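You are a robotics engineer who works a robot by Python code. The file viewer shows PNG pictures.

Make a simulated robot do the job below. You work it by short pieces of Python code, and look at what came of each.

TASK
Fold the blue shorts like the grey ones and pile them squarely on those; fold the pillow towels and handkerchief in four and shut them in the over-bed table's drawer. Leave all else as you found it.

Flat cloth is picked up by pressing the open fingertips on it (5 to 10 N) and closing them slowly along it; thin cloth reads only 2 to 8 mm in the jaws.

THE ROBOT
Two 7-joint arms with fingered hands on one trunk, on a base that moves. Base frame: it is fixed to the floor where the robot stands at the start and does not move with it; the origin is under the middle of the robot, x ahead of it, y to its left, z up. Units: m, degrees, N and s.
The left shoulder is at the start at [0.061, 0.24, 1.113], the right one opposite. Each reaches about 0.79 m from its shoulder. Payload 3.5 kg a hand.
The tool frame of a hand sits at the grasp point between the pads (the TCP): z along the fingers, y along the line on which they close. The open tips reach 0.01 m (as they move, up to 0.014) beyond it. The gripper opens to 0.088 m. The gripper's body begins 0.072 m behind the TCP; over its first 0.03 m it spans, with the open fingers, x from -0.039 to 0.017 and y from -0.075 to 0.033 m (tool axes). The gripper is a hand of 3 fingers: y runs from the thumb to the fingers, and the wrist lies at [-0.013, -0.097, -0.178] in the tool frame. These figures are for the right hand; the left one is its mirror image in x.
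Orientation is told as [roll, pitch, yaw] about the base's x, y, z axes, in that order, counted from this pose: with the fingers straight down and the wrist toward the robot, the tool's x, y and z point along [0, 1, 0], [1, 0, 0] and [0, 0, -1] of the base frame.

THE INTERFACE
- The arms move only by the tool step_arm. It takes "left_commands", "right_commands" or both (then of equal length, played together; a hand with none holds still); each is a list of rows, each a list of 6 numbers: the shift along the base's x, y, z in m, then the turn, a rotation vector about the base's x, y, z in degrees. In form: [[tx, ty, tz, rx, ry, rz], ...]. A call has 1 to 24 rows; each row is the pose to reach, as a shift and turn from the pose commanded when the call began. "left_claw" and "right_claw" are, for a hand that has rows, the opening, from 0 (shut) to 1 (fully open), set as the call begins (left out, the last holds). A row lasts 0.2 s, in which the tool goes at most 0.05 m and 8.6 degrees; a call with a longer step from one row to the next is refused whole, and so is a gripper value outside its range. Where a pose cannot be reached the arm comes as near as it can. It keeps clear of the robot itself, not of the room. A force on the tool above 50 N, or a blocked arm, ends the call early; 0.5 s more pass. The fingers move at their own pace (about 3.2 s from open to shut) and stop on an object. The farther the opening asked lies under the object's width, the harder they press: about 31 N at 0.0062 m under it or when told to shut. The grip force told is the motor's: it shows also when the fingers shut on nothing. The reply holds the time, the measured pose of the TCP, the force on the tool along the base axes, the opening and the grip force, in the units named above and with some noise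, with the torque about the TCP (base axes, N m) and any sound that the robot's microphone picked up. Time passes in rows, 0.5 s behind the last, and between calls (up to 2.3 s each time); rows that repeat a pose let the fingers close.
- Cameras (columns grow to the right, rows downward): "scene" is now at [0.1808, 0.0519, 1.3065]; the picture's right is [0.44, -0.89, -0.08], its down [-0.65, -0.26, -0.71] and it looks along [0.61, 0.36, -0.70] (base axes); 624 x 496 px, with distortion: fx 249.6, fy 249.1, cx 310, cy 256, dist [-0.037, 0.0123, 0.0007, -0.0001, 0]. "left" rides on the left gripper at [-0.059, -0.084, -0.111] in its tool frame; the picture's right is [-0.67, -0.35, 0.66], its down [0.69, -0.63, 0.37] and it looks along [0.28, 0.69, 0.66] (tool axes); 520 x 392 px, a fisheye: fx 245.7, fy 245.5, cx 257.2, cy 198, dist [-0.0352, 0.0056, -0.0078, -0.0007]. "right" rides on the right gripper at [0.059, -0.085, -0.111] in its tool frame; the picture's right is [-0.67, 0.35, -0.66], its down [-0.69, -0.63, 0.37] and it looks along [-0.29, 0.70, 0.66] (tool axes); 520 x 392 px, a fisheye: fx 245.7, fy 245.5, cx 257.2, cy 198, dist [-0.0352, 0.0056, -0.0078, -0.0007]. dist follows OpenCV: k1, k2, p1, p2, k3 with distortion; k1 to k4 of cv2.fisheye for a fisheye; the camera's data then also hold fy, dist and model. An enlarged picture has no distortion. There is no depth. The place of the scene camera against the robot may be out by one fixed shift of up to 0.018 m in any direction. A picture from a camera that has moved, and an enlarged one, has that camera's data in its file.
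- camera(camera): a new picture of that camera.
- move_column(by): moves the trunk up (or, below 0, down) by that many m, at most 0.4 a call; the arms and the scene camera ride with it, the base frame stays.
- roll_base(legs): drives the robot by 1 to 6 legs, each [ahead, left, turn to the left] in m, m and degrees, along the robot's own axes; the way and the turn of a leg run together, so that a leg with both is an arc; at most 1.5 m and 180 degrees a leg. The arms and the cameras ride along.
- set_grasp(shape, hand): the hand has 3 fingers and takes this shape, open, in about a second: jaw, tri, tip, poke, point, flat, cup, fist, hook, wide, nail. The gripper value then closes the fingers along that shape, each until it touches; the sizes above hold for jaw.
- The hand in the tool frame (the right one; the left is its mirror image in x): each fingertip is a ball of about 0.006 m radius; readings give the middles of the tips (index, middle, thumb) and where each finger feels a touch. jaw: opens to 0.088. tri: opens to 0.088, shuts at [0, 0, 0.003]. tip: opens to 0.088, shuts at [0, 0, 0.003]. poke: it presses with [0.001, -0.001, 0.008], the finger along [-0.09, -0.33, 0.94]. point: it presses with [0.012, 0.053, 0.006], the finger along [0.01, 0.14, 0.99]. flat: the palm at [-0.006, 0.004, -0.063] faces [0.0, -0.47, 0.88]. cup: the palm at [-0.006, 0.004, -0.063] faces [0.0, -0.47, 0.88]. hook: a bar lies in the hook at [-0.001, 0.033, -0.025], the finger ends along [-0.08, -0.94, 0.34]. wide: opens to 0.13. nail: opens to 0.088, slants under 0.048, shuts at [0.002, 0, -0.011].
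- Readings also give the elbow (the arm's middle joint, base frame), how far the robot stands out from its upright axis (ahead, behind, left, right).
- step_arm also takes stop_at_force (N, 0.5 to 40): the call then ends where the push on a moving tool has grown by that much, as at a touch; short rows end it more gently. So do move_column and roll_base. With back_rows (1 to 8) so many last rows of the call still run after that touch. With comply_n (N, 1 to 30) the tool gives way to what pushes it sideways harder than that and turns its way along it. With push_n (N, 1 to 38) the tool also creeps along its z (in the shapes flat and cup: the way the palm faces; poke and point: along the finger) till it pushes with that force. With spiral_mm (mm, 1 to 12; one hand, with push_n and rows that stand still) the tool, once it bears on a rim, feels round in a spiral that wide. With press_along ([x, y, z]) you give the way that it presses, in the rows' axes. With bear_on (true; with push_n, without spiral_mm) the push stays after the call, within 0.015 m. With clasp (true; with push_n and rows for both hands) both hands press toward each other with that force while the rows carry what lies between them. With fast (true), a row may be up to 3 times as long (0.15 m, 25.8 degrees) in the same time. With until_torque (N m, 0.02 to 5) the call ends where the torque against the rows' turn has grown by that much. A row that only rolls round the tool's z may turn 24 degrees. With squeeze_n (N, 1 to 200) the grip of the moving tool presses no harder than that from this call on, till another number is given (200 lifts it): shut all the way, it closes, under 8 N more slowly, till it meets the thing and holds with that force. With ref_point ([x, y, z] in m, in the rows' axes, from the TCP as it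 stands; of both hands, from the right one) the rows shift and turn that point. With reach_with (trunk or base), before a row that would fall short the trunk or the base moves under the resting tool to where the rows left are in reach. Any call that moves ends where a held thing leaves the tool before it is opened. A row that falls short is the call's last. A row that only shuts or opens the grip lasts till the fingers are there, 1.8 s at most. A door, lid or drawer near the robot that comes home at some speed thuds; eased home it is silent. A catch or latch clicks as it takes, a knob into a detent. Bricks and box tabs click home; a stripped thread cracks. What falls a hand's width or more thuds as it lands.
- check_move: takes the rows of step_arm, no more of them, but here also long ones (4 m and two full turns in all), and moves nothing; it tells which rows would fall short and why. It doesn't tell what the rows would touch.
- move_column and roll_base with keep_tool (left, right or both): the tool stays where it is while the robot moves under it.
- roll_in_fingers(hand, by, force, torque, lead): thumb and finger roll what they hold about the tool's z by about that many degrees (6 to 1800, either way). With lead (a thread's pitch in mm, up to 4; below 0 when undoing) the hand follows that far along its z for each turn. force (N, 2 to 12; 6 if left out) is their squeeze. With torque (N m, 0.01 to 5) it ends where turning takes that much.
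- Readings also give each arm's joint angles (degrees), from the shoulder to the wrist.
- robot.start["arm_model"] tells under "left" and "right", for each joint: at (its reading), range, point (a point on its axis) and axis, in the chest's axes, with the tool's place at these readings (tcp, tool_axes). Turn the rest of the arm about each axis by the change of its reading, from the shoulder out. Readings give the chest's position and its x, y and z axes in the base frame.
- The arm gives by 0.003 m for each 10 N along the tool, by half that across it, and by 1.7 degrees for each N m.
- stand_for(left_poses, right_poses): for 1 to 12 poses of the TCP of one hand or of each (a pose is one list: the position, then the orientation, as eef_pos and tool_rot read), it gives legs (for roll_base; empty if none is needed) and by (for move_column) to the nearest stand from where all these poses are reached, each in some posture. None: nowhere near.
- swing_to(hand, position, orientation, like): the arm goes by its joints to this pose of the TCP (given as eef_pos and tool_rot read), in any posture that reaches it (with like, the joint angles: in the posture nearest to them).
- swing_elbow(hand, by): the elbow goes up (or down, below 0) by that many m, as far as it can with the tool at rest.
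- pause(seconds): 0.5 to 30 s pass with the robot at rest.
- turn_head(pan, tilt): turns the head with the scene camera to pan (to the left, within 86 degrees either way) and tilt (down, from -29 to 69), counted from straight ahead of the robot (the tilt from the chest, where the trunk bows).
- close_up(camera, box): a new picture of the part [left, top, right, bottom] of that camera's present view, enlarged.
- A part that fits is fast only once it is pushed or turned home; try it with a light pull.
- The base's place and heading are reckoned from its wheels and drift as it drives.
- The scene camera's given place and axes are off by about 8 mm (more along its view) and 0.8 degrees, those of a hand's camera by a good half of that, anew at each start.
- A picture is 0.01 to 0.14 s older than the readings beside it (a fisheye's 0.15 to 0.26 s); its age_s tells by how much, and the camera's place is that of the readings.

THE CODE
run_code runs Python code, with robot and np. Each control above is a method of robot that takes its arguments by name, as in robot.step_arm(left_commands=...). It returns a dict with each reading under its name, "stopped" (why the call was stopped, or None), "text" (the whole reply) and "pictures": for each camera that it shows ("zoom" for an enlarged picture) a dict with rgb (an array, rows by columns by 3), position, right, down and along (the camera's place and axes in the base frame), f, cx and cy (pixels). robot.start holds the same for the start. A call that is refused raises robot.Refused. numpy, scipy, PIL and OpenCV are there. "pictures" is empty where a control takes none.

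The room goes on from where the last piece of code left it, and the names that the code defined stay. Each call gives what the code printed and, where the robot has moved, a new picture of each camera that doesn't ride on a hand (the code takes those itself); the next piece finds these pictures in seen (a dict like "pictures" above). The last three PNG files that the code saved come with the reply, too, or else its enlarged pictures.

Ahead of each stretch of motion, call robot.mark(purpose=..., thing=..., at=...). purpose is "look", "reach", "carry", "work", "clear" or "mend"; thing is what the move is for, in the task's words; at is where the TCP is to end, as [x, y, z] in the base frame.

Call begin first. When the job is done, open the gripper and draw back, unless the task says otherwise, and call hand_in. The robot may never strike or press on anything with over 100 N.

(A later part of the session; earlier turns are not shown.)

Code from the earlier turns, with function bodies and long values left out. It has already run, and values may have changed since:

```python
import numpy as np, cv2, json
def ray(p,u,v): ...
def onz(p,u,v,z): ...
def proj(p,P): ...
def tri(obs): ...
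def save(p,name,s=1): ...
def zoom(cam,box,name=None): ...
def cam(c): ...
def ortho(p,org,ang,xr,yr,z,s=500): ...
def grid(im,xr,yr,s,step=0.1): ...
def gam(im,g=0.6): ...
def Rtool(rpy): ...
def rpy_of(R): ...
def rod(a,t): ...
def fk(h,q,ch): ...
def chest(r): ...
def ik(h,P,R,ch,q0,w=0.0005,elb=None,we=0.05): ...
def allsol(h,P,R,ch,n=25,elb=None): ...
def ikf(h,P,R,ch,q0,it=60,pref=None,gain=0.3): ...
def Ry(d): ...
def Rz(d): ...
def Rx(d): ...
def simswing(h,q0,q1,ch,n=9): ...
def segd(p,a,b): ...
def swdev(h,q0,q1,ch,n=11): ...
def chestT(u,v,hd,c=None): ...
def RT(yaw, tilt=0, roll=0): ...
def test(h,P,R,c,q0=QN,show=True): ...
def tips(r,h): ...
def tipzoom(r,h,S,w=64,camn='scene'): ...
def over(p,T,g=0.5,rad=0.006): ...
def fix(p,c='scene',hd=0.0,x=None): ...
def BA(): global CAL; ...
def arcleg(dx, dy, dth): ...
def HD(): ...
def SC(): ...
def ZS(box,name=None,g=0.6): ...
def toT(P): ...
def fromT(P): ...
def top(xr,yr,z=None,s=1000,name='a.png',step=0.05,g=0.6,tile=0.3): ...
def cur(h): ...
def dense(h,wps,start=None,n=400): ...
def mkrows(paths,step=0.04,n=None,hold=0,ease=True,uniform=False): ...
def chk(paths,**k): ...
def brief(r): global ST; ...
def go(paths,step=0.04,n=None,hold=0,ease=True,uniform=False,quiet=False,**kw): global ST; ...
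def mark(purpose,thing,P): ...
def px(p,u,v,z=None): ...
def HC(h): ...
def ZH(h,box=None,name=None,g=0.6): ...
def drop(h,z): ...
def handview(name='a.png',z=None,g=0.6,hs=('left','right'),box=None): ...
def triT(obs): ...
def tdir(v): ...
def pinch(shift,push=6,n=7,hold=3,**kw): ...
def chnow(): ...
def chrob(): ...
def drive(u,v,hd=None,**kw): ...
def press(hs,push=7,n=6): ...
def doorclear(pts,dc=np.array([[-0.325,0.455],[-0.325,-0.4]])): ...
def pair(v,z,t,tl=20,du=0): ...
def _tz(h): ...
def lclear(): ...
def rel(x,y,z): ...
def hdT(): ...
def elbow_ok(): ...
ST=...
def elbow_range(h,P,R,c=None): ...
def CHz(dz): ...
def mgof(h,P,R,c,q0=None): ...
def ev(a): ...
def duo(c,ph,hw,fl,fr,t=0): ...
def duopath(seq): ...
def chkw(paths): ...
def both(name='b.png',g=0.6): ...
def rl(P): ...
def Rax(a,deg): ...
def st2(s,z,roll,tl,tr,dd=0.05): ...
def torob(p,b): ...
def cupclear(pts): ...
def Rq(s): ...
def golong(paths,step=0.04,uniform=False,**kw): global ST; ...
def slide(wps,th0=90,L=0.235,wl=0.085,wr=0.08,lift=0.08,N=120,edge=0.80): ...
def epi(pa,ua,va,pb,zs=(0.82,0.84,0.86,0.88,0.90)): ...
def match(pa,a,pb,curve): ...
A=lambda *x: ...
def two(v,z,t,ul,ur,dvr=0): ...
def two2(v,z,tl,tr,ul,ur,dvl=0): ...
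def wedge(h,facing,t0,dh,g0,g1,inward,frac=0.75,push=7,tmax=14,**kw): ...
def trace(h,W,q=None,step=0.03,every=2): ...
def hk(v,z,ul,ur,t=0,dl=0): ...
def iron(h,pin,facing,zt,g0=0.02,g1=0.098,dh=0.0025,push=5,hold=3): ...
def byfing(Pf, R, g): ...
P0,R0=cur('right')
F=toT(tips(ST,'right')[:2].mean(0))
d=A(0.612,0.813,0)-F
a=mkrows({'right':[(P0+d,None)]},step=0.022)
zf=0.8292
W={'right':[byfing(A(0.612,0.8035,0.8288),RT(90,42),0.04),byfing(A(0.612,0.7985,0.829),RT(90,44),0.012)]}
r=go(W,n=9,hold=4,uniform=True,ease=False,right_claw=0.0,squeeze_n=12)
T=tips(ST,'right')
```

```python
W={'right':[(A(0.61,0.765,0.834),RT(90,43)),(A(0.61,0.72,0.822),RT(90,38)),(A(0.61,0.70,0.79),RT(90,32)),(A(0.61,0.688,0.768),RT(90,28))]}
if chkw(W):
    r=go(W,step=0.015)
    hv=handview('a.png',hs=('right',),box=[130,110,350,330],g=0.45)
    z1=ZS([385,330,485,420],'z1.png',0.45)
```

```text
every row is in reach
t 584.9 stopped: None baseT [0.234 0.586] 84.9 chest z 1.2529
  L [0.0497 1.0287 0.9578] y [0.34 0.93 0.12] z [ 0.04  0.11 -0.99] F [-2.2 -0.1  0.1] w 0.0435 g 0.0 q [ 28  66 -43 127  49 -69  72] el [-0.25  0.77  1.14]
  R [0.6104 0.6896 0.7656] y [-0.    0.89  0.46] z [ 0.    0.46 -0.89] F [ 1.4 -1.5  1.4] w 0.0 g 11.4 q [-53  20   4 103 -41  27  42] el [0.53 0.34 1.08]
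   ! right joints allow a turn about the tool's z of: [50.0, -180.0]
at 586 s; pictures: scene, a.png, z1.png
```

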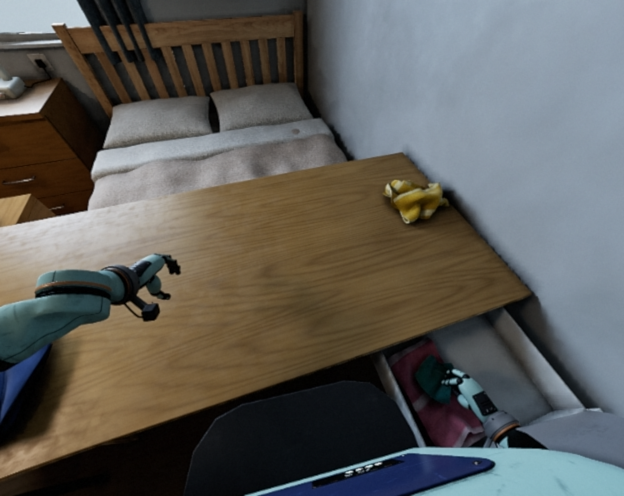

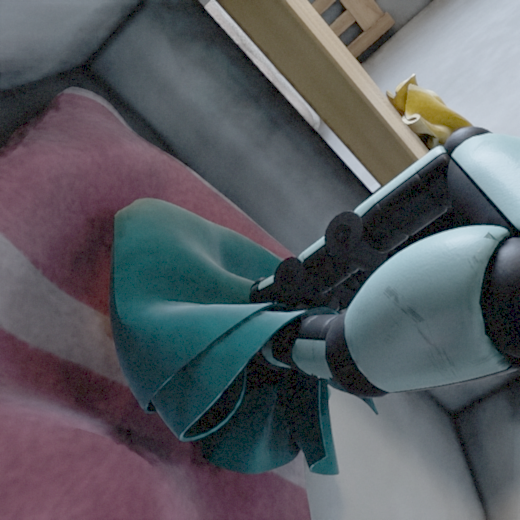

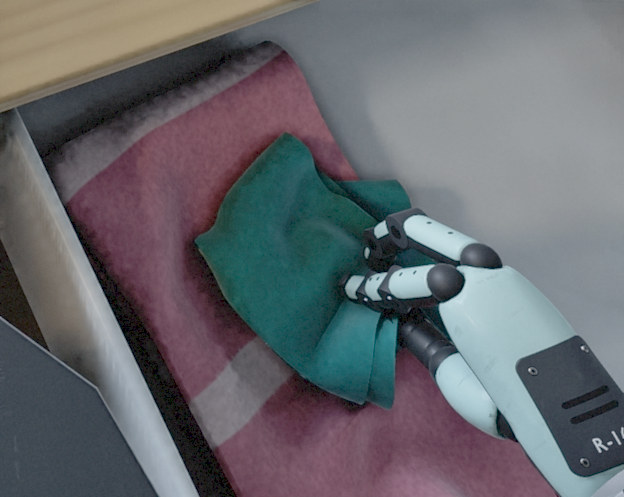

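```python
r=go({'right':[(A(0.606,0.676,0.755),RT(90,23)),(A(0.604,0.668,0.744),RT(90,18))]},n=6,stop_at_force=10)
if not r['stopped']:
    mark('clear','handkerchief',(0.64,0.66,0.82))
    W={'right':[(A(0.604,0.662,0.744),RT(90,14)),(A(0.604,0.652,0.745),RT(90,8)),(A(0.604,0.63,0.747),RT(90,2)),(A(0.606,0.622,0.765),RT(90,0)),(A(0.615,0.63,0.80),RT(90,2))]}
    r=go(W,n=14,uniform=True,ease=False,right_claw=0.32)
hv=handview('a.png',hs=('right',),box=[110,90,330,310],g=0.45)
z1=ZS([385,330,485,420],'z1.png',0.45)
```

```text
t 588.0 stopped: None baseT [0.234 0.586] 84.9 chest z 1.2529
  L [0.0498 1.0287 0.9578] y [0.34 0.93 0.12] z [ 0.04  0.11 -0.99] F [-2.2  0.   0.2] w 0.0435 g 0.0 q [ 28  66 -43 127  49 -69  72] el [-0.25  0.77  1.14]
  R [0.6045 0.6678 0.7447] y [0.   0.95 0.31] z [-0.    0.31 -0.95] F [ 0.9 -0.9  0.9] w 0.0 g 11.8 q [-54  26  -2 104 -40  15  51] el [0.56 0.33 1.09]
   ! right joints allow a turn about the tool's z of: [60.0, -190.0]
t 591.2 stopped: None baseT [0.234 0.586] 84.9 chest z 1.2517
  L [0.0502 1.0289 0.9578] y [0.34 0.93 0.12] z [ 0.04  0.11 -0.99] F [-1.3 -0.1 -0.3] w 0.0435 g 0.0 q [ 28  66 -43 127  49 -70  73] el [-0.25  0.77  1.14]
  R [0.6151 0.6304 0.7997] y [-0.01  1.    0.03] z [-0.    0.03 -1.  ] F [-0.4 -0.  -0.3] w 0.0293 g 0.0 q [-63  55 -10 124 -24 -14  71] el [0.67 0.35 1.2 ]
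   ! right joints allow a turn about the tool's z of: [90.0, -210.0]
at 591 s; pictures: scene, a.png, z1.png
```

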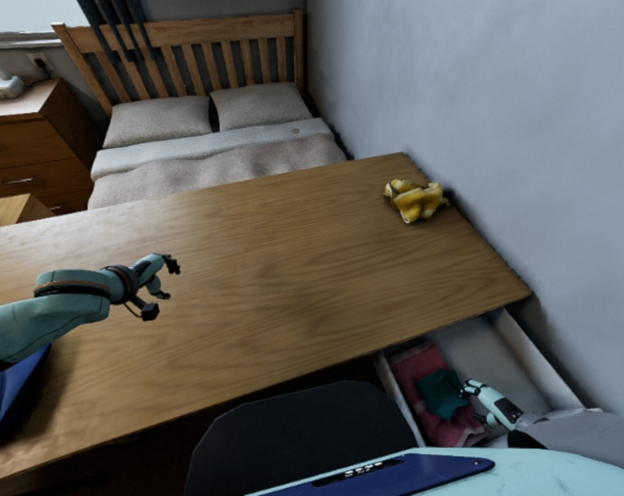

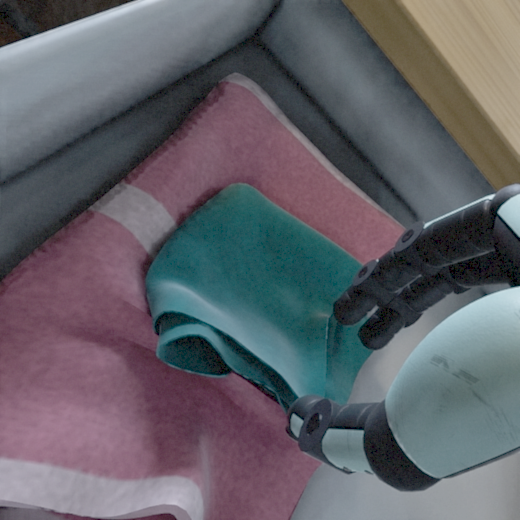

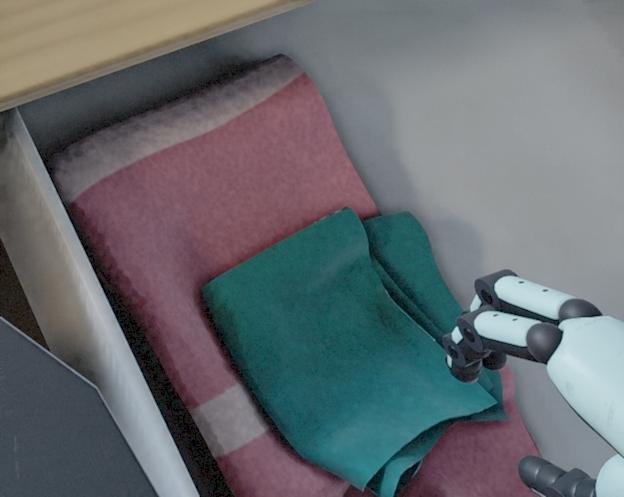

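```python
zy=ZS([372,168,460,238],'zy.png',0.55)
top((0.45,0.9),(0.5,0.85),0.74,1800,'top.png',g=0.45)
```

```text
at 591 s; pictures: zy.png, top.png
```

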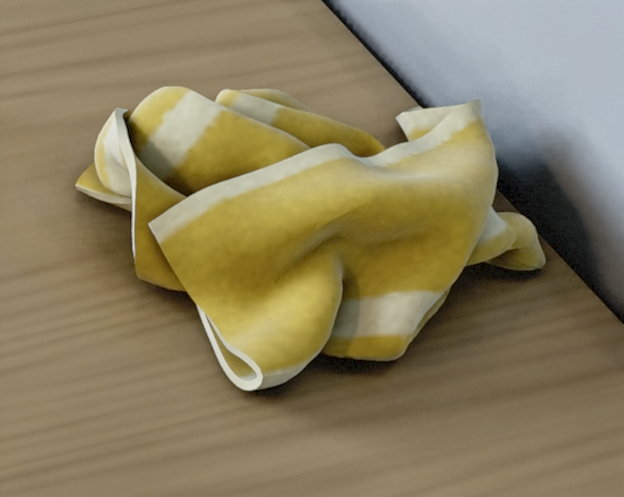

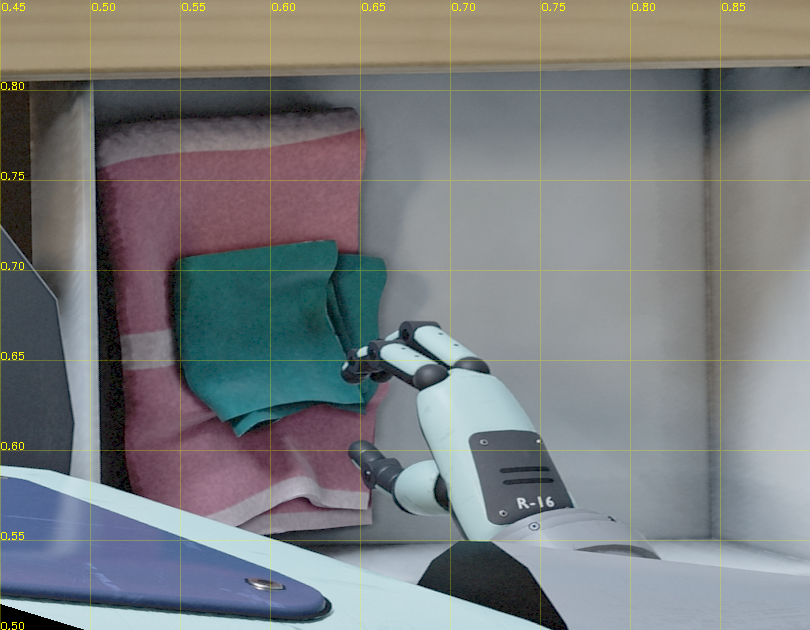

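```python
for z in (0.85,0.87,0.89): print(px(zy,150,225,z).round(3))
W={'right':[(A(0.635,0.68,0.84),RT(90,6)),(A(0.65,0.80,0.885),RT(86,14)),(A(0.66,0.96,0.93),RT(76,22)),(A(0.665,1.08,0.945),RT(70,28))]}
if chkw(W):
    mark('reach','yellow pillow towel',(0.70,1.20,0.88))
    r=go(W,step=0.03,right_claw=0.5)
    zr=ZH('right',[130,60,370,300],'zr.png',0.55)
    zy=ZS([372,168,460,238],'zy.png',0.55)
    top((0.45,0.9),(0.5,0.85),0.74,1800,'top.png',g=0.45)
```

```text
[0.729 1.234 0.85 ]
[0.713 1.215 0.87 ]
[0.697 1.196 0.89 ]
every row is in reach
t 596.0 stopped: None baseT [0.234 0.586] 84.9 chest z 1.2526
  L [0.0501 1.03   0.9575] y [0.34 0.93 0.11] z [ 0.04  0.11 -0.99] F [-0.4  0.8 -1.6] w 0.0435 g 0.0 q [ 28  66 -43 127  49 -69  73] el [-0.25  0.77  1.14]
  R [0.6645 1.0804 0.944 ] y [0.3  0.83 0.47] z [ 0.17  0.44 -0.88] F [ 1.5 -0.6 -0.8] w 0.0428 g 0.1 q [ 13  52 -22 105  12 -59  81] el [0.71 0.64 1.07]
   ! right joints allow a turn about the tool's z of: [170.0, -310.0]
at 596 s; pictures: scene, zr.png, zy.png, top.png
```

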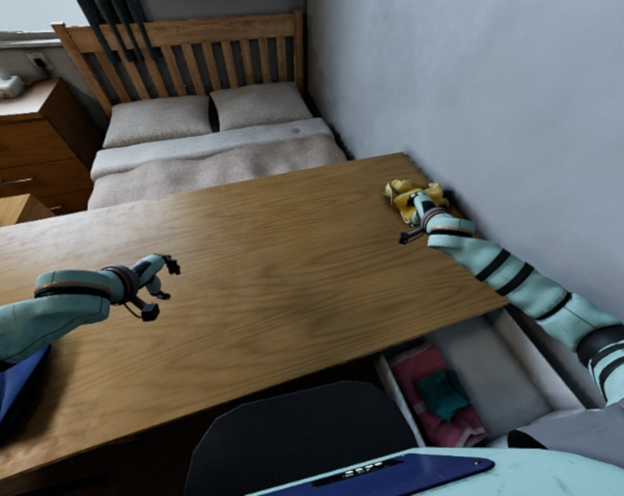

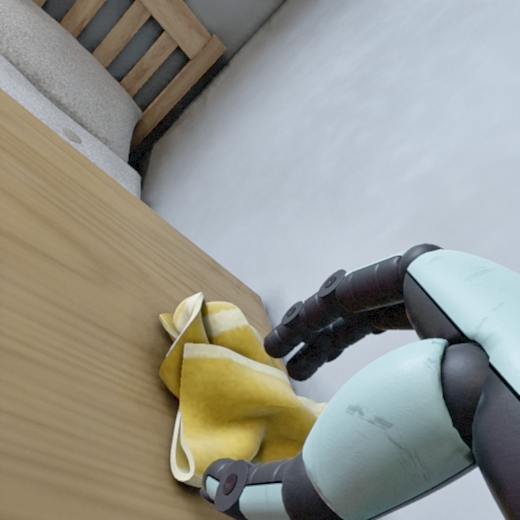

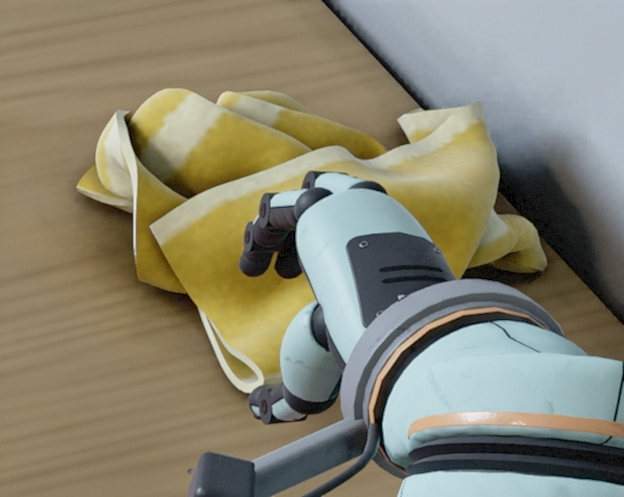

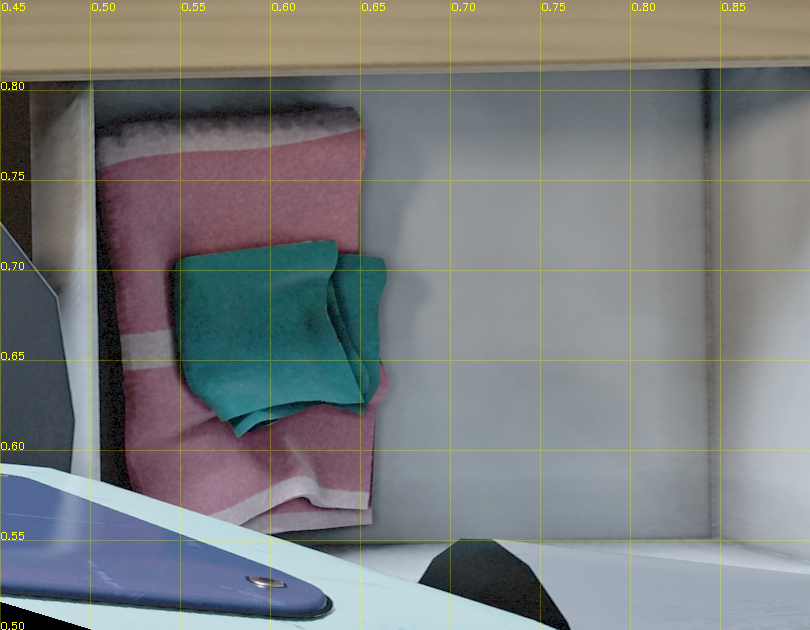

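```python
print('corner',triT([(zy,150,226),(zr,183,344)]))
print('stripe in',triT([(zy,160,245),(zr,183,358)]))
print('junction',triT([(zy,200,308),(zr,178,408)]))
print('loop',triT([(zy,250,389),(zr,180,480)]))
cv=[(183,344),(205,344),(230,350),(260,362),(285,372)]
for a in [(185,202),(215,185),(250,174)]: 
    P,r_,b=match(zy,a,zr,cv); print('hem',P.round(3),round(r_,4),np.round(b))
print('second edge bottom',triT([(zy,137,279),(zr,160,372)]),'top',triT([(zy,121,110),(zr,201,293)]))
for P,R in [((0.73,1.215,0.865),RT(20,25)),((0.73,1.215,0.865),RT(40,35)),((0.73,1.215,0.865),RT(60,45)),((0.73,1.215,0.865),RT(10,30,-30)),((0.73,1.215,0.865),RT(10,30,30)),((0.74,1.22,0.865),RT(80,20))]:
    print([mgof('right',P,R,chestT(0.234,0.586,85,CHz(dz))) for dz in (0.13,0.05,0.0)],R[:,2].round(2))
```

```text
corner (array([0.7226, 1.2311, 0.8538]), array([0.0028, 0.0028]))
stripe in (array([0.726 , 1.2226, 0.8483]), array([0.0022, 0.0022]))
junction (array([0.7422, 1.1985, 0.824 ]), array([0.0031, 0.0031]))
loop (array([0.7699, 1.1685, 0.7891]), array([0.0002, 0.0002]))
hem [0.74  1.23  0.866] 0.0 [215. 346.]
hem [0.759 1.236 0.868] 0.0002 [232. 351.]
hem [0.775 1.233 0.874] 0.0001 [251. 358.]
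second edge bottom (array([0.721 , 1.2225, 0.8273]), array([0.0013, 0.0013])) top (array([0.7407, 1.3041, 0.8643]), array([0.0033, 0.0033]))
[-27, 46, 57] [ 0.4   0.14 -0.91]
[26, 59, 64] [ 0.44  0.37 -0.82]
[34, 62, 60] [ 0.35  0.61 -0.71]
[-93, -43, -14] [ 0.57 -0.34 -0.75]
[-23, 35, 42] [ 0.42  0.51 -0.75]
[21, 59, 70] [ 0.06  0.34 -0.94]
at 596 s; pictures: none, as the robot has not moved
```

```python
for nm,a,b in [('loop',(252,390),(183,483)),('far-left tip',(76,189),(159,317)),('2nd edge bottom',(137,279),(160,372))]:
    print(nm,px(zy,*a,0.825).round(3),px(zr,*b,0.825).round(3))
for z in (0.84,0.85,0.86,0.87,0.88,0.89): print(z,px(zy,150,226,z).round(3),px(zr,183,344,z).round(3))
print(toT(zr['position']),toT(zy['position']))
```

```text
loop [0.742 1.141 0.825] [0.738 1.137 0.825]
far-left tip [0.725 1.295 0.825] [0.721 1.293 0.825]
2nd edge bottom [0.724 1.225 0.825] [0.721 1.225 0.825]
0.84 [0.737 1.244 0.84 ] [0.733 1.252 0.84 ]
0.85 [0.729 1.235 0.85 ] [0.723 1.236 0.85 ]
0.86 [0.721 1.226 0.86 ] [0.713 1.22  0.86 ]
0.87 [0.713 1.216 0.87 ] [0.702 1.204 0.87 ]
0.88 [0.705 1.207 0.88 ] [0.692 1.188 0.88 ]
0.89 [0.696 1.198 0.89 ] [0.682 1.172 0.89 ]
[0.5652 0.9882 1.005 ] [0.2561 0.6913 1.4302]
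at 596 s; pictures: none, as the robot has not moved
```

```python
for dz in (0.13,0.08,0.05,0.02,0.0):
    cc=chestT(0.234,0.586,85,CHz(dz))
    print(dz,[mgof('right',P,R,cc) for P,R in [((0.741,1.226,0.853),RT(82,5)),((0.741,1.226,0.853),RT(82,12)),((0.741,1.226,0.853),RT(75,8))]],
      'hang',[mgof('right',P,R,cc) for P,R in [((0.55,1.18,1.1),RT(92,30)),((0.17,1.15,1.36),RT(108,54)),((0.4,1.08,1.08),RT(100,25,0)),((0.6,1.02,0.86),RT(92,5))]],'left',mgof('left',cur('left')[0],cur('left')[1],cc))
print(RT(90,0,30).round(2))
```

```text
0.13 [-41, -20, -23] hang [43, 48, 20, 40] left 17
0.08 [21, 35, 34] hang [38, 49, 15, 30] left 9
0.05 [39, 48, 47] hang [36, 51, 13, 25] left 6
0.02 [49, 57, 56] hang [34, 53, 11, 21] left 3
0.0 [55, 61, 60] hang [34, 51, 11, 18] left 1
[[-0.87  0.   -0.5 ]
 [ 0.    1.    0.  ]
 [ 0.5   0.   -0.87]]
at 596 s; pictures: none, as the robot has not moved
```

```python
mark('reach','yellow pillow towel',(0.741,1.226,0.853))
r=robot.move_column(by=-0.06,keep_tool='right'); brief(r)
W={'right':[(A(0.71,1.17,0.925),RT(77,18)),(A(0.738,1.218,0.897),RT(82,8))]}
if chkw(W):
    r=go(W,step=0.02,right_claw=0.42)
    hv=handview('a.png',z=0.853,hs=('right',))
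    print([toT(t).round(4).tolist() for t in tips(ST,'right')])
```

```text
t 597.6 stopped: None baseT [0.234 0.586] 84.9 chest z 1.1905
  L [0.0502 1.0295 0.8987] y [0.34 0.93 0.11] z [ 0.04  0.11 -0.99] F [-1.3 -0.1  0.4] w 0.0435 g 0.2 q [ 23  64 -34 131  51 -75  70] el [-0.24  0.77  1.06]
  R [0.6649 1.08   0.9451] y [0.3  0.83 0.47] z [ 0.17  0.44 -0.88] F [1.1 0.1 0.6] w 0.0428 g 0.1 q [ 14  60 -16 116  24 -68  82] el [0.74 0.65 1.03]
every row is in reach
t 600.2 stopped: None baseT [0.234 0.586] 84.9 chest z 1.1906
  L [0.0504 1.0294 0.898 ] y [0.34 0.93 0.11] z [ 0.04  0.11 -0.99] F [-0.2  0.6  0. ] w 0.0435 g 0.0 q [ 22  64 -34 131  51 -75  70] el [-0.24  0.77  1.06]
  R [0.7381 1.2182 0.8959] y [0.14 0.98 0.14] z [ 0.01  0.14 -0.99] F [ 0.5 -1.2  0.8] w 0.037 g 0.1 q [ 53  52 -36  50  75 -48  18] el [0.69 0.81 1.09]
   ! right joints allow a turn about the tool's z of: [70.0, -20.0]
[[0.7363, 1.2435, 0.8945], [0.7507, 1.241, 0.8961], [0.7348, 1.1933, 0.8905]]
at 600 s; pictures: scene, a.png
```

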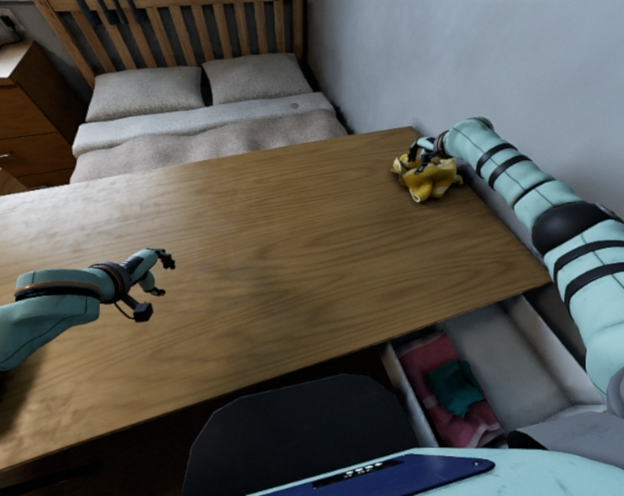

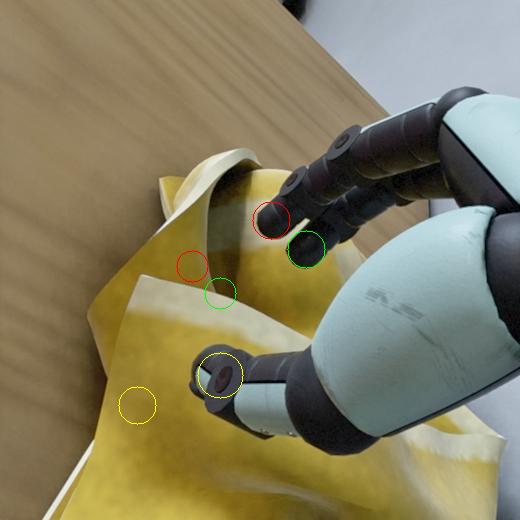

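```python
z1=hv[0]
print('corner',triT([(zr,183,344),(z1,140,274)]),triT([(zy,150,226),(z1,140,274)]))
print('stripe in',triT([(zr,183,358),(z1,128,310)]))
cv=[(140,274),(200,287),(240,298),(290,328),(315,343)]
for a in [(200,344),(215,346),(232,351)]: 
    P,r_,b=match(zr,a,z1,cv); print('hem',P.round(3),round(r_,4),np.round(b))
print('junction',triT([(zr,178,408),(z1,92,440)]))
print('2nd: bottom',triT([(zr,160,372),(z1,87,315)]),'top',triT([(zr,201,293),(z1,247,149)]))
cv=[(207,205),(205,240),(210,270),(217,290)]
for a in [(204,322),(208,335),(212,343)]:
    P,r_,b=match(zr,a,z1,cv); print('2nd ridge',P.round(3),round(r_,4),np.round(b))
```

```text
corner (array([0.7191, 1.2292, 0.8539]), array([0.0004, 0.0004])) (array([0.7145, 1.2192, 0.8677]), array([0.0007, 0.0007]))
stripe in (array([0.7215, 1.2185, 0.8504]), array([0.0005, 0.0005]))
hem [0.727 1.227 0.863] 0.0001 [173. 281.]
hem [0.739 1.23  0.867] 0.0 [213. 291.]
hem [0.754 1.231 0.871] 0.0002 [255. 307.]
junction (array([0.7328, 1.1881, 0.8323]), array([0.0022, 0.0022]))
2nd: bottom (array([0.7183, 1.2215, 0.8279]), array([0.0006, 0.0006])) top (array([0.7362, 1.301 , 0.8643]), array([0.0004, 0.0004]))
2nd ridge [0.728 1.248 0.869] 0.0001 [206. 225.]
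2nd ridge [0.734 1.24  0.866] 0.0001 [208. 257.]
2nd ridge [0.739 1.235 0.865] 0.0 [213. 279.]
at 600 s; pictures: none, as the robot has not moved
```

```python
g=0.095; R=RT(85,3)
W={'right':[byfing(A(0.761,1.25,0.895),R,0.06),byfing(A(0.762,1.25,0.893),R,g)]}
W2={'right':[byfing(A(0.762,1.249,0.872),R,g),byfing(A(0.762,1.246,0.856),R,g),byfing(A(0.760,1.232,0.855),R,g),byfing(A(0.759,1.219,0.861),R,g),byfing(A(0.758,1.208,0.884),R,g)]}
if chkw({'right':W['right']+W2['right']}):
    r=go(W,n=8,uniform=True,right_claw=0.95,quiet=True)
    r=go(W2,step=0.008)
    hv=handview('a.png',hs=('right',),box=[130,100,350,320])
    zy=ZS([385,140,475,215],'zy.png',0.55)
    print([toT(t).round(4).tolist() for t in tips(ST,'right')])
```

```text
every row is in reach
t 605.3 stopped: None baseT [0.234 0.586] 84.9 chest z 1.1919
  L [0.0504 1.0297 0.8978] y [0.34 0.93 0.11] z [ 0.04  0.11 -0.99] F [-0.9  0.7 -1.3] w 0.0435 g 0.1 q [ 22  63 -34 130  50 -75  70] el [-0.24  0.77  1.06]
  R [0.7516 1.1613 0.8847] y [0.09 0.99 0.06] z [ 0.01  0.06 -1.  ] F [ 0.6  0.8 -1.6] w 0.0818 g 0.0 q [ 45  60 -35  62  80 -52  19] el [0.72 0.77 1.09]
   ! right joints allow a turn about the tool's z of: [100.0, -40.0]
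[[0.7506, 1.2075, 0.8846], [0.7644, 1.209, 0.8847], [0.7468, 1.114, 0.8795]]
at 605 s; pictures: scene, a.png, zy.png
```

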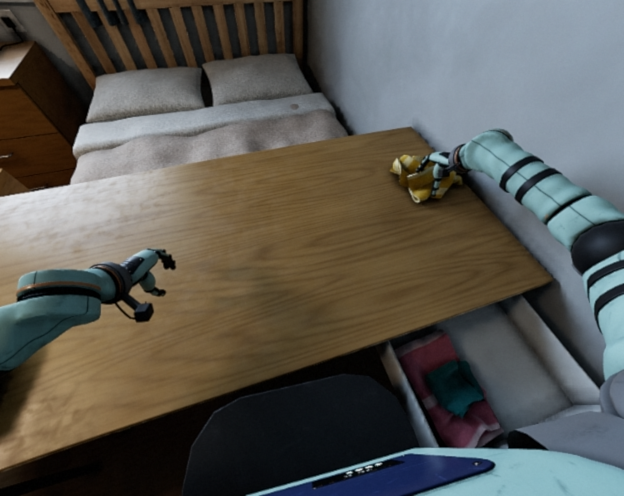

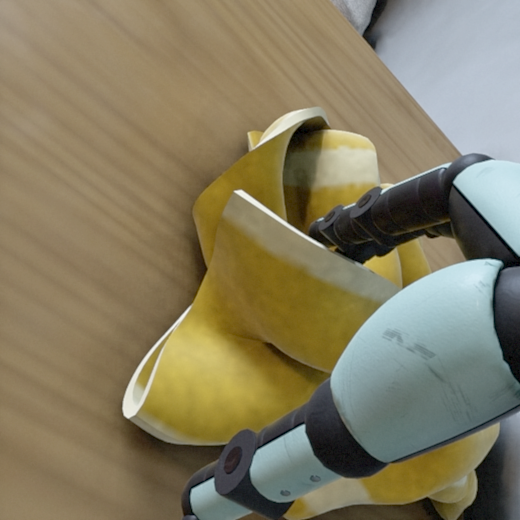

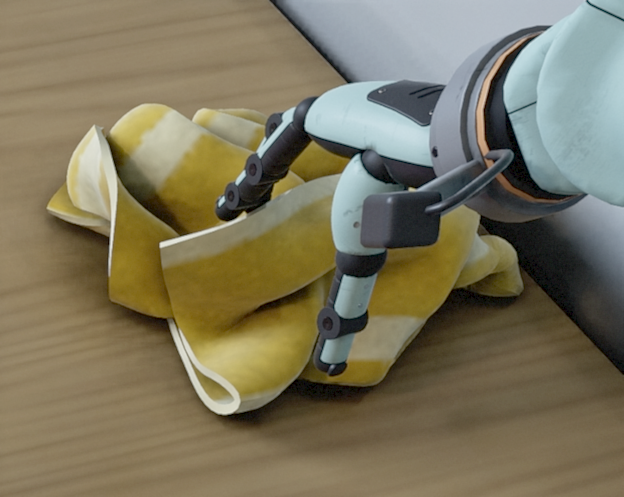

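```python
z1=hv[0]
print('corner',triT([(zy,160,243),(z1,238,190)]))
print('stripe in',triT([(zy,161,268),(z1,223,216)]))
cv=[(238,190),(280,219),(310,240),(360,266),(400,288)]
for a in [(185,236),(210,229),(240,220),(265,205)]: 
    P,r_,b=match(zy,a,z1,cv); print('hem',P.round(3),round(r_,4),np.round(b))
print('check thumb',triT([(zy,333,361),(z1,203,507)]),toT(tips(ST,'right')[2]))
cv=[(286,155),(284,190),(287,220)]
for a in [(120,180),(140,203),(165,225)]:
    P,r_,b=match(zy,a,z1,cv); print('2nd ridge',P.round(3),round(r_,4),np.round(b))
```

```text
corner (array([0.7149, 1.1967, 0.8827]), array([0.0007, 0.0007]))
stripe in (array([0.7181, 1.1933, 0.8712]), array([0.0001, 0.0001]))
hem [0.734 1.204 0.877] 0.0 [278. 217.]
hem [0.741 1.199 0.884] 0.0 [299. 232.]
hem [0.745 1.188 0.896] 0.0001 [324. 247.]
hem [0.767 1.199 0.892] 0.0001 [362. 267.]
check thumb (array([0.7463, 1.1087, 0.8843]), array([0.0027, 0.0027])) [0.7468 1.114  0.8795]
2nd ridge [0.733 1.258 0.865] 0.0034 [286. 155.]
2nd ridge [0.73  1.236 0.872] 0.0 [285. 166.]
2nd ridge [0.74  1.226 0.866] 0.0 [285. 204.]
at 605 s; pictures: none, as the robot has not moved
```

```python
W={'right':[byfing(A(0.749,1.209,0.879),R,0.08),byfing(A(0.742,1.208,0.874),R,0.06),byfing(A(0.741,1.206,0.874),R,0.035),byfing(A(0.741,1.204,0.874),R,0.012)]}
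r=go(W,n=15,hold=3,uniform=True,ease=False,right_claw=0,squeeze_n=200)
T=tips(ST,'right'); print([toT(t).round(4).tolist() for t in T], np.linalg.norm(T[:2].mean(0)-T[2]).round(4))
hv=handview('a.png',hs=('right',))
zy=ZS([385,140,475,215],'zy.png',0.55)
```

```text
t 610.2 stopped: None baseT [0.234 0.586] 84.9 chest z 1.1919
  L [0.0503 1.0297 0.8978] y [0.34 0.93 0.11] z [ 0.04  0.11 -0.99] F [-0.9  0.7 -1.3] w 0.0435 g 0.0 q [ 22  63 -34 131  50 -75  70] el [-0.24  0.77  1.06]
  R [0.7382 1.1975 0.8769] y [0.09 1.   0.05] z [ 0.    0.05 -1.  ] F [ 0.6 -0.7 -1. ] w 0.0185 g 10.0 q [ 52  52 -36  49  80 -52  13] el [0.69 0.81 1.09]
   ! left_mean force: [-0.34, 1.12, -1.3]
   ! right_mean force: [-0.23, -0.67, -0.88]
   ! right joints allow a turn about the tool's z of: [80.0, -20.0]
[[0.7369, 1.2449, 0.8765], [0.7479, 1.1976, 0.8717], [0.7365, 1.1876, 0.8732]] 0.0341
at 610 s; pictures: scene, a.png, zy.png
```

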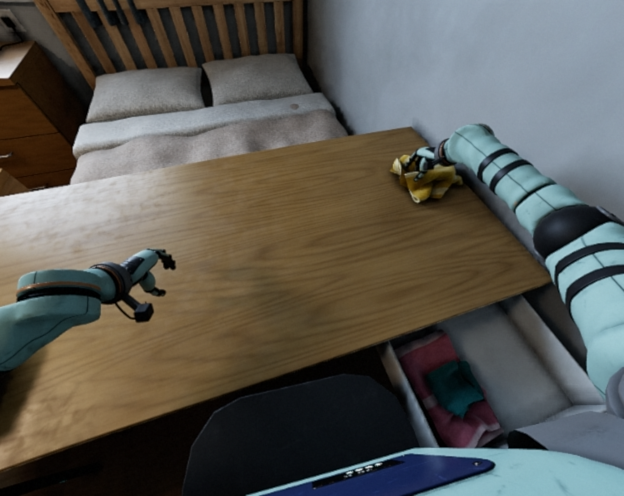

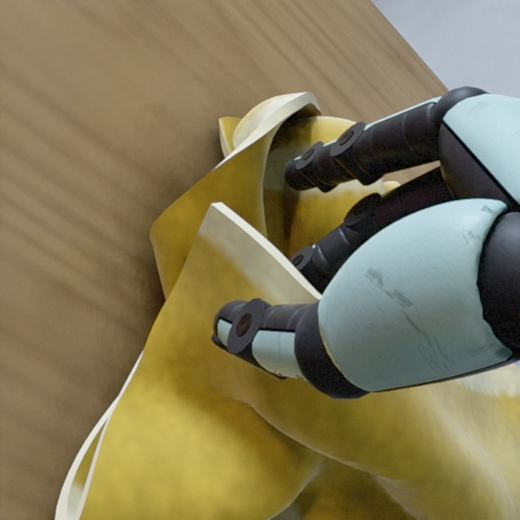

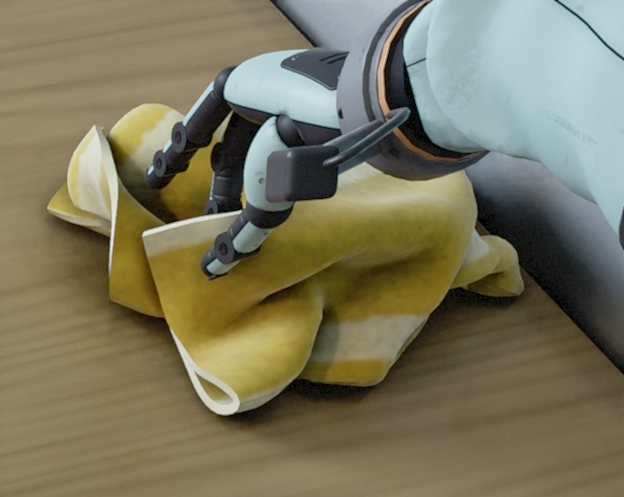

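```python
P0,R0=cur('right')
r=go({'right':[(P0+A(0,-0.004,0.014),None)]},n=3,quiet=True)
r=robot.step_arm(right_commands=[[0]*6]*2,right_claw=0.0); brief(r)
T=tips(ST,'right'); print([toT(t).round(4).tolist() for t in T], np.linalg.norm(T[:2].mean(0)-T[2]).round(4))
hv=handview('a.png',hs=('right',))
```

```text
t 611.9 stopped: None baseT [0.234 0.586] 84.9 chest z 1.1919
  L [0.0504 1.0298 0.8978] y [0.34 0.93 0.11] z [ 0.04  0.11 -0.99] F [-0.8  0.8 -1.4] w 0.0435 g 0.2 q [ 22  63 -34 131  50 -75  70] el [-0.24  0.77  1.06]
  R [0.7386 1.1939 0.8913] y [0.09 1.   0.05] z [ 0.    0.05 -1.  ] F [ 1.2 -0.3 -0.3] w 0.0013 g 31.0 q [ 52  54 -36  53  80 -54  16] el [0.7 0.8 1.1]
   ! left_mean force: [-0.3, 1.12, -1.31]
   ! right_mean force: [0.82, -0.9, -0.4]
   ! right joints allow a turn about the tool's z of: [80.0, -30.0]
[[0.7374, 1.224, 0.8879], [0.7462, 1.183, 0.8932], [0.7336, 1.217, 0.9005]] 0.0187
at 612 s; pictures: scene, a.png
```

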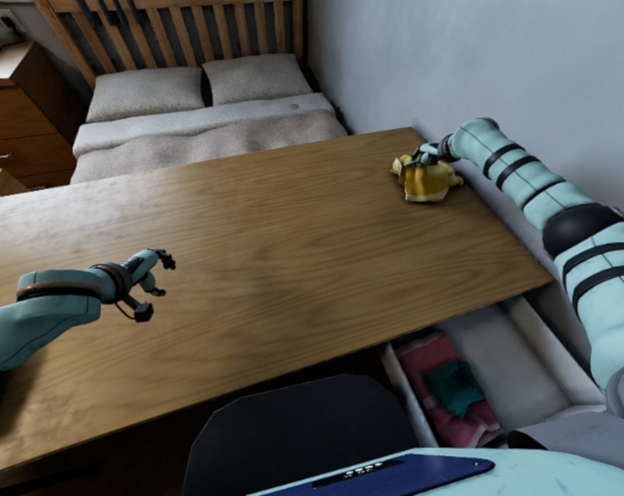

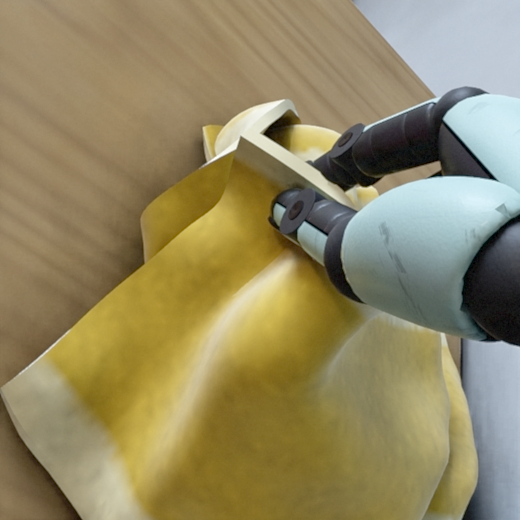

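```python
UP=[(A(0.715,1.195,0.98),RT(86,12)),(A(0.60,1.195,1.11),RT(92,28)),(A(0.40,1.18,1.24),RT(100,42)),(A(0.17,1.16,1.31),RT(108,52))]
PL=[(A(-0.05,1.03,0.915),RT(78,4)),(A(-0.15,1.04,0.92),RT(88,0))]
if chkw({'right':UP}) and chkw({'left':PL}):
    mark('work','yellow pillow towel',(0.17,1.16,1.37))
    r=golong({'right':UP,'left':PL},step=0.036)
    r=robot.move_column(by=0.06); brief(r)
    both('b.png')
    z1=ZS([110,20,330,290],'z1.png',0.55)
```

```text
every row is in reach
every row is in reach
t 617.7 stopped: None baseT [0.234 0.586] 84.9 chest z 1.1906
  L [-0.1506  1.0402  0.9191] y [0.03 1.   0.  ] z [ 0.  0. -1.] F [-1.1  0.8  0.2] w 0.0435 g 0.1 q [  3  93 -17 118  67 -49  63] el [-0.3  0.7  1.2]
  R [0.1693 1.1597 1.3097] y [-0.19  0.58  0.79] z [-0.25  0.75 -0.62] F [ 0.4 -1.3  1.1] w 0.0003 g 31.0 q [ 91  20 -42  95  36 -85  82] el [0.49 0.93 1.2 ]
   ! left joints allow a turn about the tool's z of: [10.0, -70.0]
   ! right joints allow a turn about the tool's z of: [60.0, -140.0]
t 619.2 stopped: None baseT [0.234 0.586] 84.9 chest z 1.2528
  L [-0.1512  1.0404  0.9783] y [0.03 1.   0.  ] z [-0.  0. -1.] F [-0.7  0.2  0. ] w 0.0435 g 0.1 q [ 10  91 -26 116  67 -51  62] el [-0.3   0.7   1.25]
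  R [0.1683 1.1603 1.3689] y [-0.2   0.59  0.79] z [-0.24  0.75 -0.62] F [ 1.2 -1.7  0.1] w 0.0003 g 31.0 q [ 76  -3 -18  91  20 -83  52] el [0.41 0.89 1.18]
at 620 s; pictures: scene, b.png, z1.png
```

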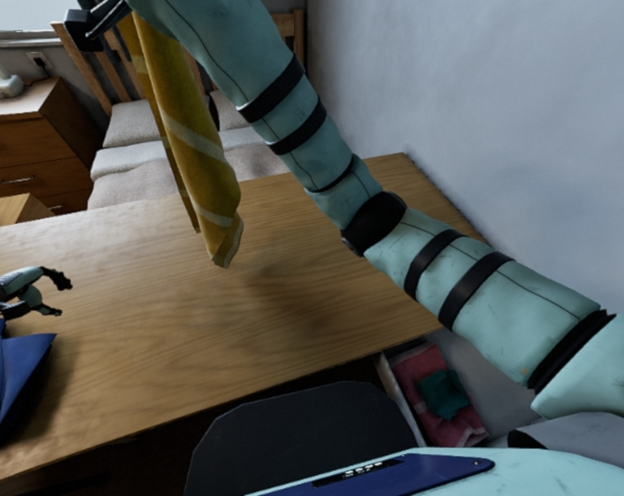

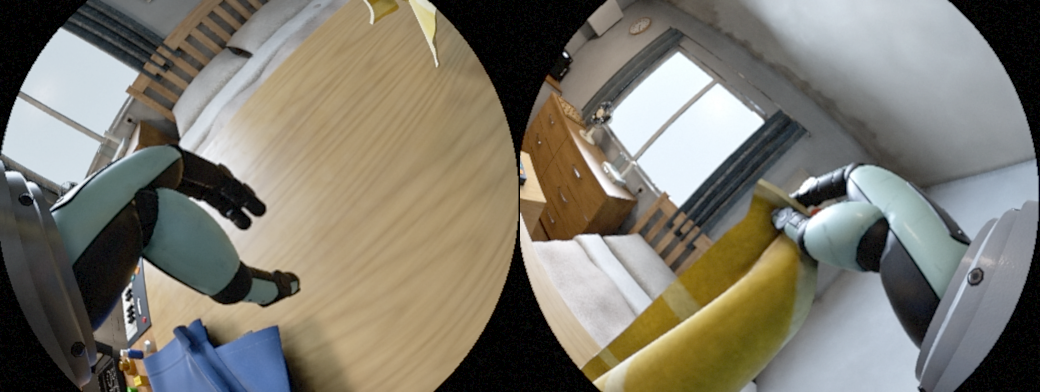

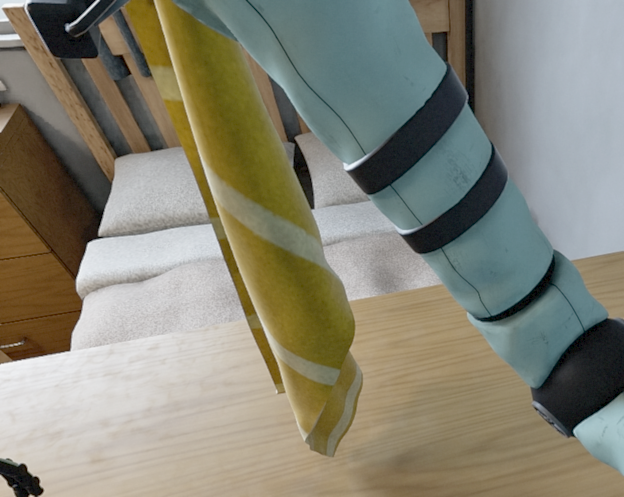

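```python
z1=ZS([165,180,265,280],'z1.png',0.55)
z2=ZH('left',[345,0,455,90],'z2.png',0.7)
```

```text
at 623 s; pictures: z1.png, z2.png
```

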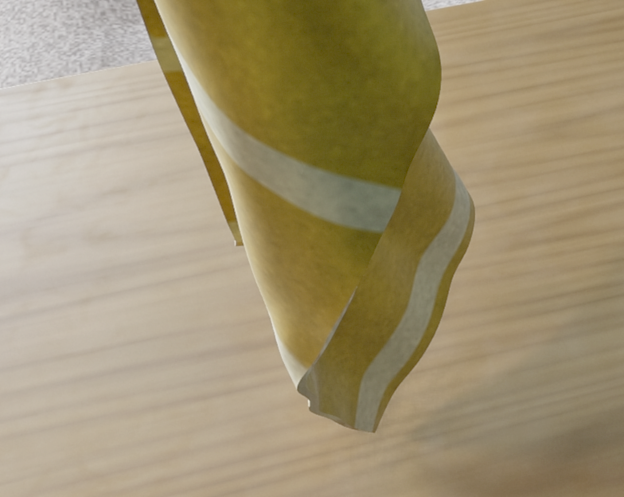

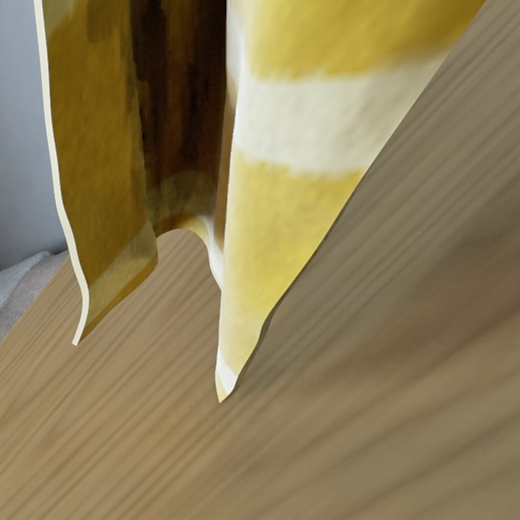

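```python
print('corner',triT([(z1,237,245),(z2,75,344)]))
print('diag corner',triT([(z1,374,432),(z2,221,402)]))
cv=[(75,344),(85,300),(72,250),(55,190),(45,100),(40,0)]
for a in [(232,228),(215,185),(195,135),(163,70)]:
    P,r_,b=match(z1,a,z2,cv); print('long edge',P.round(3),round(r_,4),np.round(b))
cv=[(75,344),(120,300),(157,262),(160,235),(185,228),(205,245),(220,290)]
for a in [(400,385),(440,310),(470,240),(474,210)]:
    P,r_,b=match(z1,a,z2,cv); print('end',P.round(3),round(r_,4),np.round(b))
for b in [(120,300),(157,262)]:
    print([px(z2,*b,z).round(3) for z in (0.88,0.90,0.92,0.94)])
print(toT(z2['position']))
```

```text
corner (array([0.106 , 1.1988, 0.9267]), array([0.0014, 0.0014]))
diag corner (array([0.1477, 1.1264, 0.8356]), array([0.0022, 0.0022]))
long edge [0.111 1.188 0.952] 0.0 [ 84. 297.]
long edge [0.112 1.192 0.979] 0.0004 [ 72. 249.]
long edge [0.113 1.196 1.009] 0.0 [ 54. 185.]
long edge [0.115 1.191 1.054] 0.0001 [42. 44.]
end [0.17  1.136 0.888] 0.0184 [220. 290.]
end [0.2   1.173 0.874] 0.0021 [220. 290.]
end [0.225 1.207 0.888] 0.0002 [205. 246.]
end [0.231 1.223 0.896] 0.0006 [190. 232.]
[array([0.203, 1.257, 0.88 ]), array([0.175, 1.228, 0.9  ]), array([0.147, 1.199, 0.92 ]), array([0.119, 1.17 , 0.94 ])]
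[array([0.235, 1.253, 0.88 ]), array([0.204, 1.224, 0.9  ]), array([0.173, 1.196, 0.92 ]), array([0.142, 1.167, 0.94 ])]
[-0.0939  0.9488  1.0928]
at 623 s; pictures: none, as the robot has not moved
```

```python
RG=RT(90,0,-85)
print(RG.round(2))
W={'left':[(A(-0.08,1.13,0.975),RT(90,0,-45)),(A(0.01,1.185,0.958),RT(90,0,-78)),(A(0.075,1.194,0.953),RG)]}
trace('left',{'left':W['left']+[(A(0.125,1.194,0.953),RG),(A(0.0,1.2,1.03),RT(90,12,-55)),(A(-0.10,1.22,1.17),RT(90,32,0))]}['left'],every=3)
trace('right',[(A(0.27,1.18,1.32),RT(100,45,25)),(A(0.34,1.19,1.17),RT(90,30,50)),(A(0.34,1.0,0.92),RT(90,0,50)),(A(0.34,0.89,0.866),RT(90,-10,50)),(A(0.34,1.0,0.92),RT(90,-10,50)),(A(0.34,1.1,0.845),RT(90,-10,50))],every=4)
if chkw(W):
    mark('reach','yellow pillow towel',(0.125,1.194,0.953))
    r=go(W,step=0.025,left_claw=0.5)
    hv=handview('a.png',hs=('left',),box=[150,90,390,330])
    z1=ZS([140,180,265,280],'z1.png',0.55)
```

```text
[[-0.09  0.    1.  ]
 [ 0.    1.   -0.  ]
 [-1.    0.   -0.09]]
[-0.15  1.05  0.98] e 0.000 [ 13  89 -27 111  73 -47  56] [-0.29  0.71  1.24]
[-0.12  1.08  0.98] e 0.000 [ 16  82 -27 100  93 -42  39] [-0.29  0.72  1.2 ]
[-0.1   1.11  0.98] e 0.000 [ 15  64 -13  88 105 -53  29] [-0.26  0.73  1.12]
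[-0.06  1.14  0.97] e 0.000 [ 20  40   7  76 106 -73  27] [-0.18  0.76  1.04]
[-0.02  1.17  0.96] e 0.000 [ 29  23  25  62 104 -86  23] [-0.1   0.8   1.02]
[0.04 1.19 0.95] e 0.000 [ 35  12  35  51 103 -86  17] [-0.04  0.83  1.02]
[0.12 1.19 0.95] e 0.000 [ 33   8  20  56 105 -69  14] [-0.02  0.81  1.01]
[0.07 1.2  0.99] e 0.000 [ 27  19  10  74  94 -62  27] [-0.08  0.79  1.01]
[-0.    1.2   1.03] e 0.000 [ 26  30   9  85  82 -65  40] [-0.13  0.79  1.03]
[-0.04  1.2   1.07] e 0.000 [ 27  36   9  91  74 -68  43] [-0.15  0.8   1.05]
[-0.07  1.21  1.11] e 0.000 [ 29  41   8  95  66 -71  44] [-0.17  0.81  1.07]
[-0.09  1.22  1.14] e 0.000 [ 32  45   5  99  57 -74  43] [-0.18  0.81  1.09]
[-0.1   1.22  1.17] e 0.000 [ 35  47   3 101  51 -76  42] [-0.19  0.82  1.1 ]
[0.19 1.16 1.37] e 0.000 [ 80  13 -31  93  31 -83  73] [0.47 0.91 1.22]
[0.27 1.18 1.32] e 0.000 [ 71  22 -29  99  36 -84  90] [0.53 0.89 1.19]
[0.33 1.19 1.22] e 0.000 [ 52  24 -22 102  37 -72  92] [0.57 0.84 1.1 ]
[0.34 1.17 1.11] e 0.000 [ 40  25 -23  99  42 -58  85] [0.59 0.8  1.05]
[0.34 1.09 1.  ] e 0.000 [ 27  32 -29 105  50 -50  76] [0.62 0.73 1.03]
[0.34 1.   0.92] e 0.000 [ 17  39 -36 110  59 -42  65] [0.66 0.67 1.02]
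[0.34 0.89 0.87] e 0.000 [  7  46 -43 116  63 -36  56] [0.68 0.61 1.03]
[0.34 1.   0.92] e 0.000 [ 27  44 -43 104  78 -43  57] [0.67 0.71 1.06]
[0.34 1.1  0.84] e 0.000 [ 35  24 -36  64  97 -47  21] [0.58 0.77 1.03]
every row is in reach
t 631.2 stopped: None baseT [0.234 0.586] 84.9 chest z 1.252
  L [0.0757 1.1939 0.9539] y [-0.  1.  0.] z [ 1.    0.   -0.09] F [-1.9  1.4 -2.6] w 0.0435 g 0.0 q [ 31  28 -10  53 140 -57   3] el [-0.1   0.82  1.03]
  R [0.1692 1.1602 1.3699] y [-0.19  0.58  0.79] z [-0.24  0.75 -0.62] F [ 0.1 -2.6 -0.1] w 0.0003 g 30.5 q [ 76  -3 -18  91  20 -83  53] el [0.4  0.89 1.18]
   ! left joints allow a turn about the tool's z of: [20.0, -90.0]
at 631 s; pictures: scene, a.png, z1.png
```

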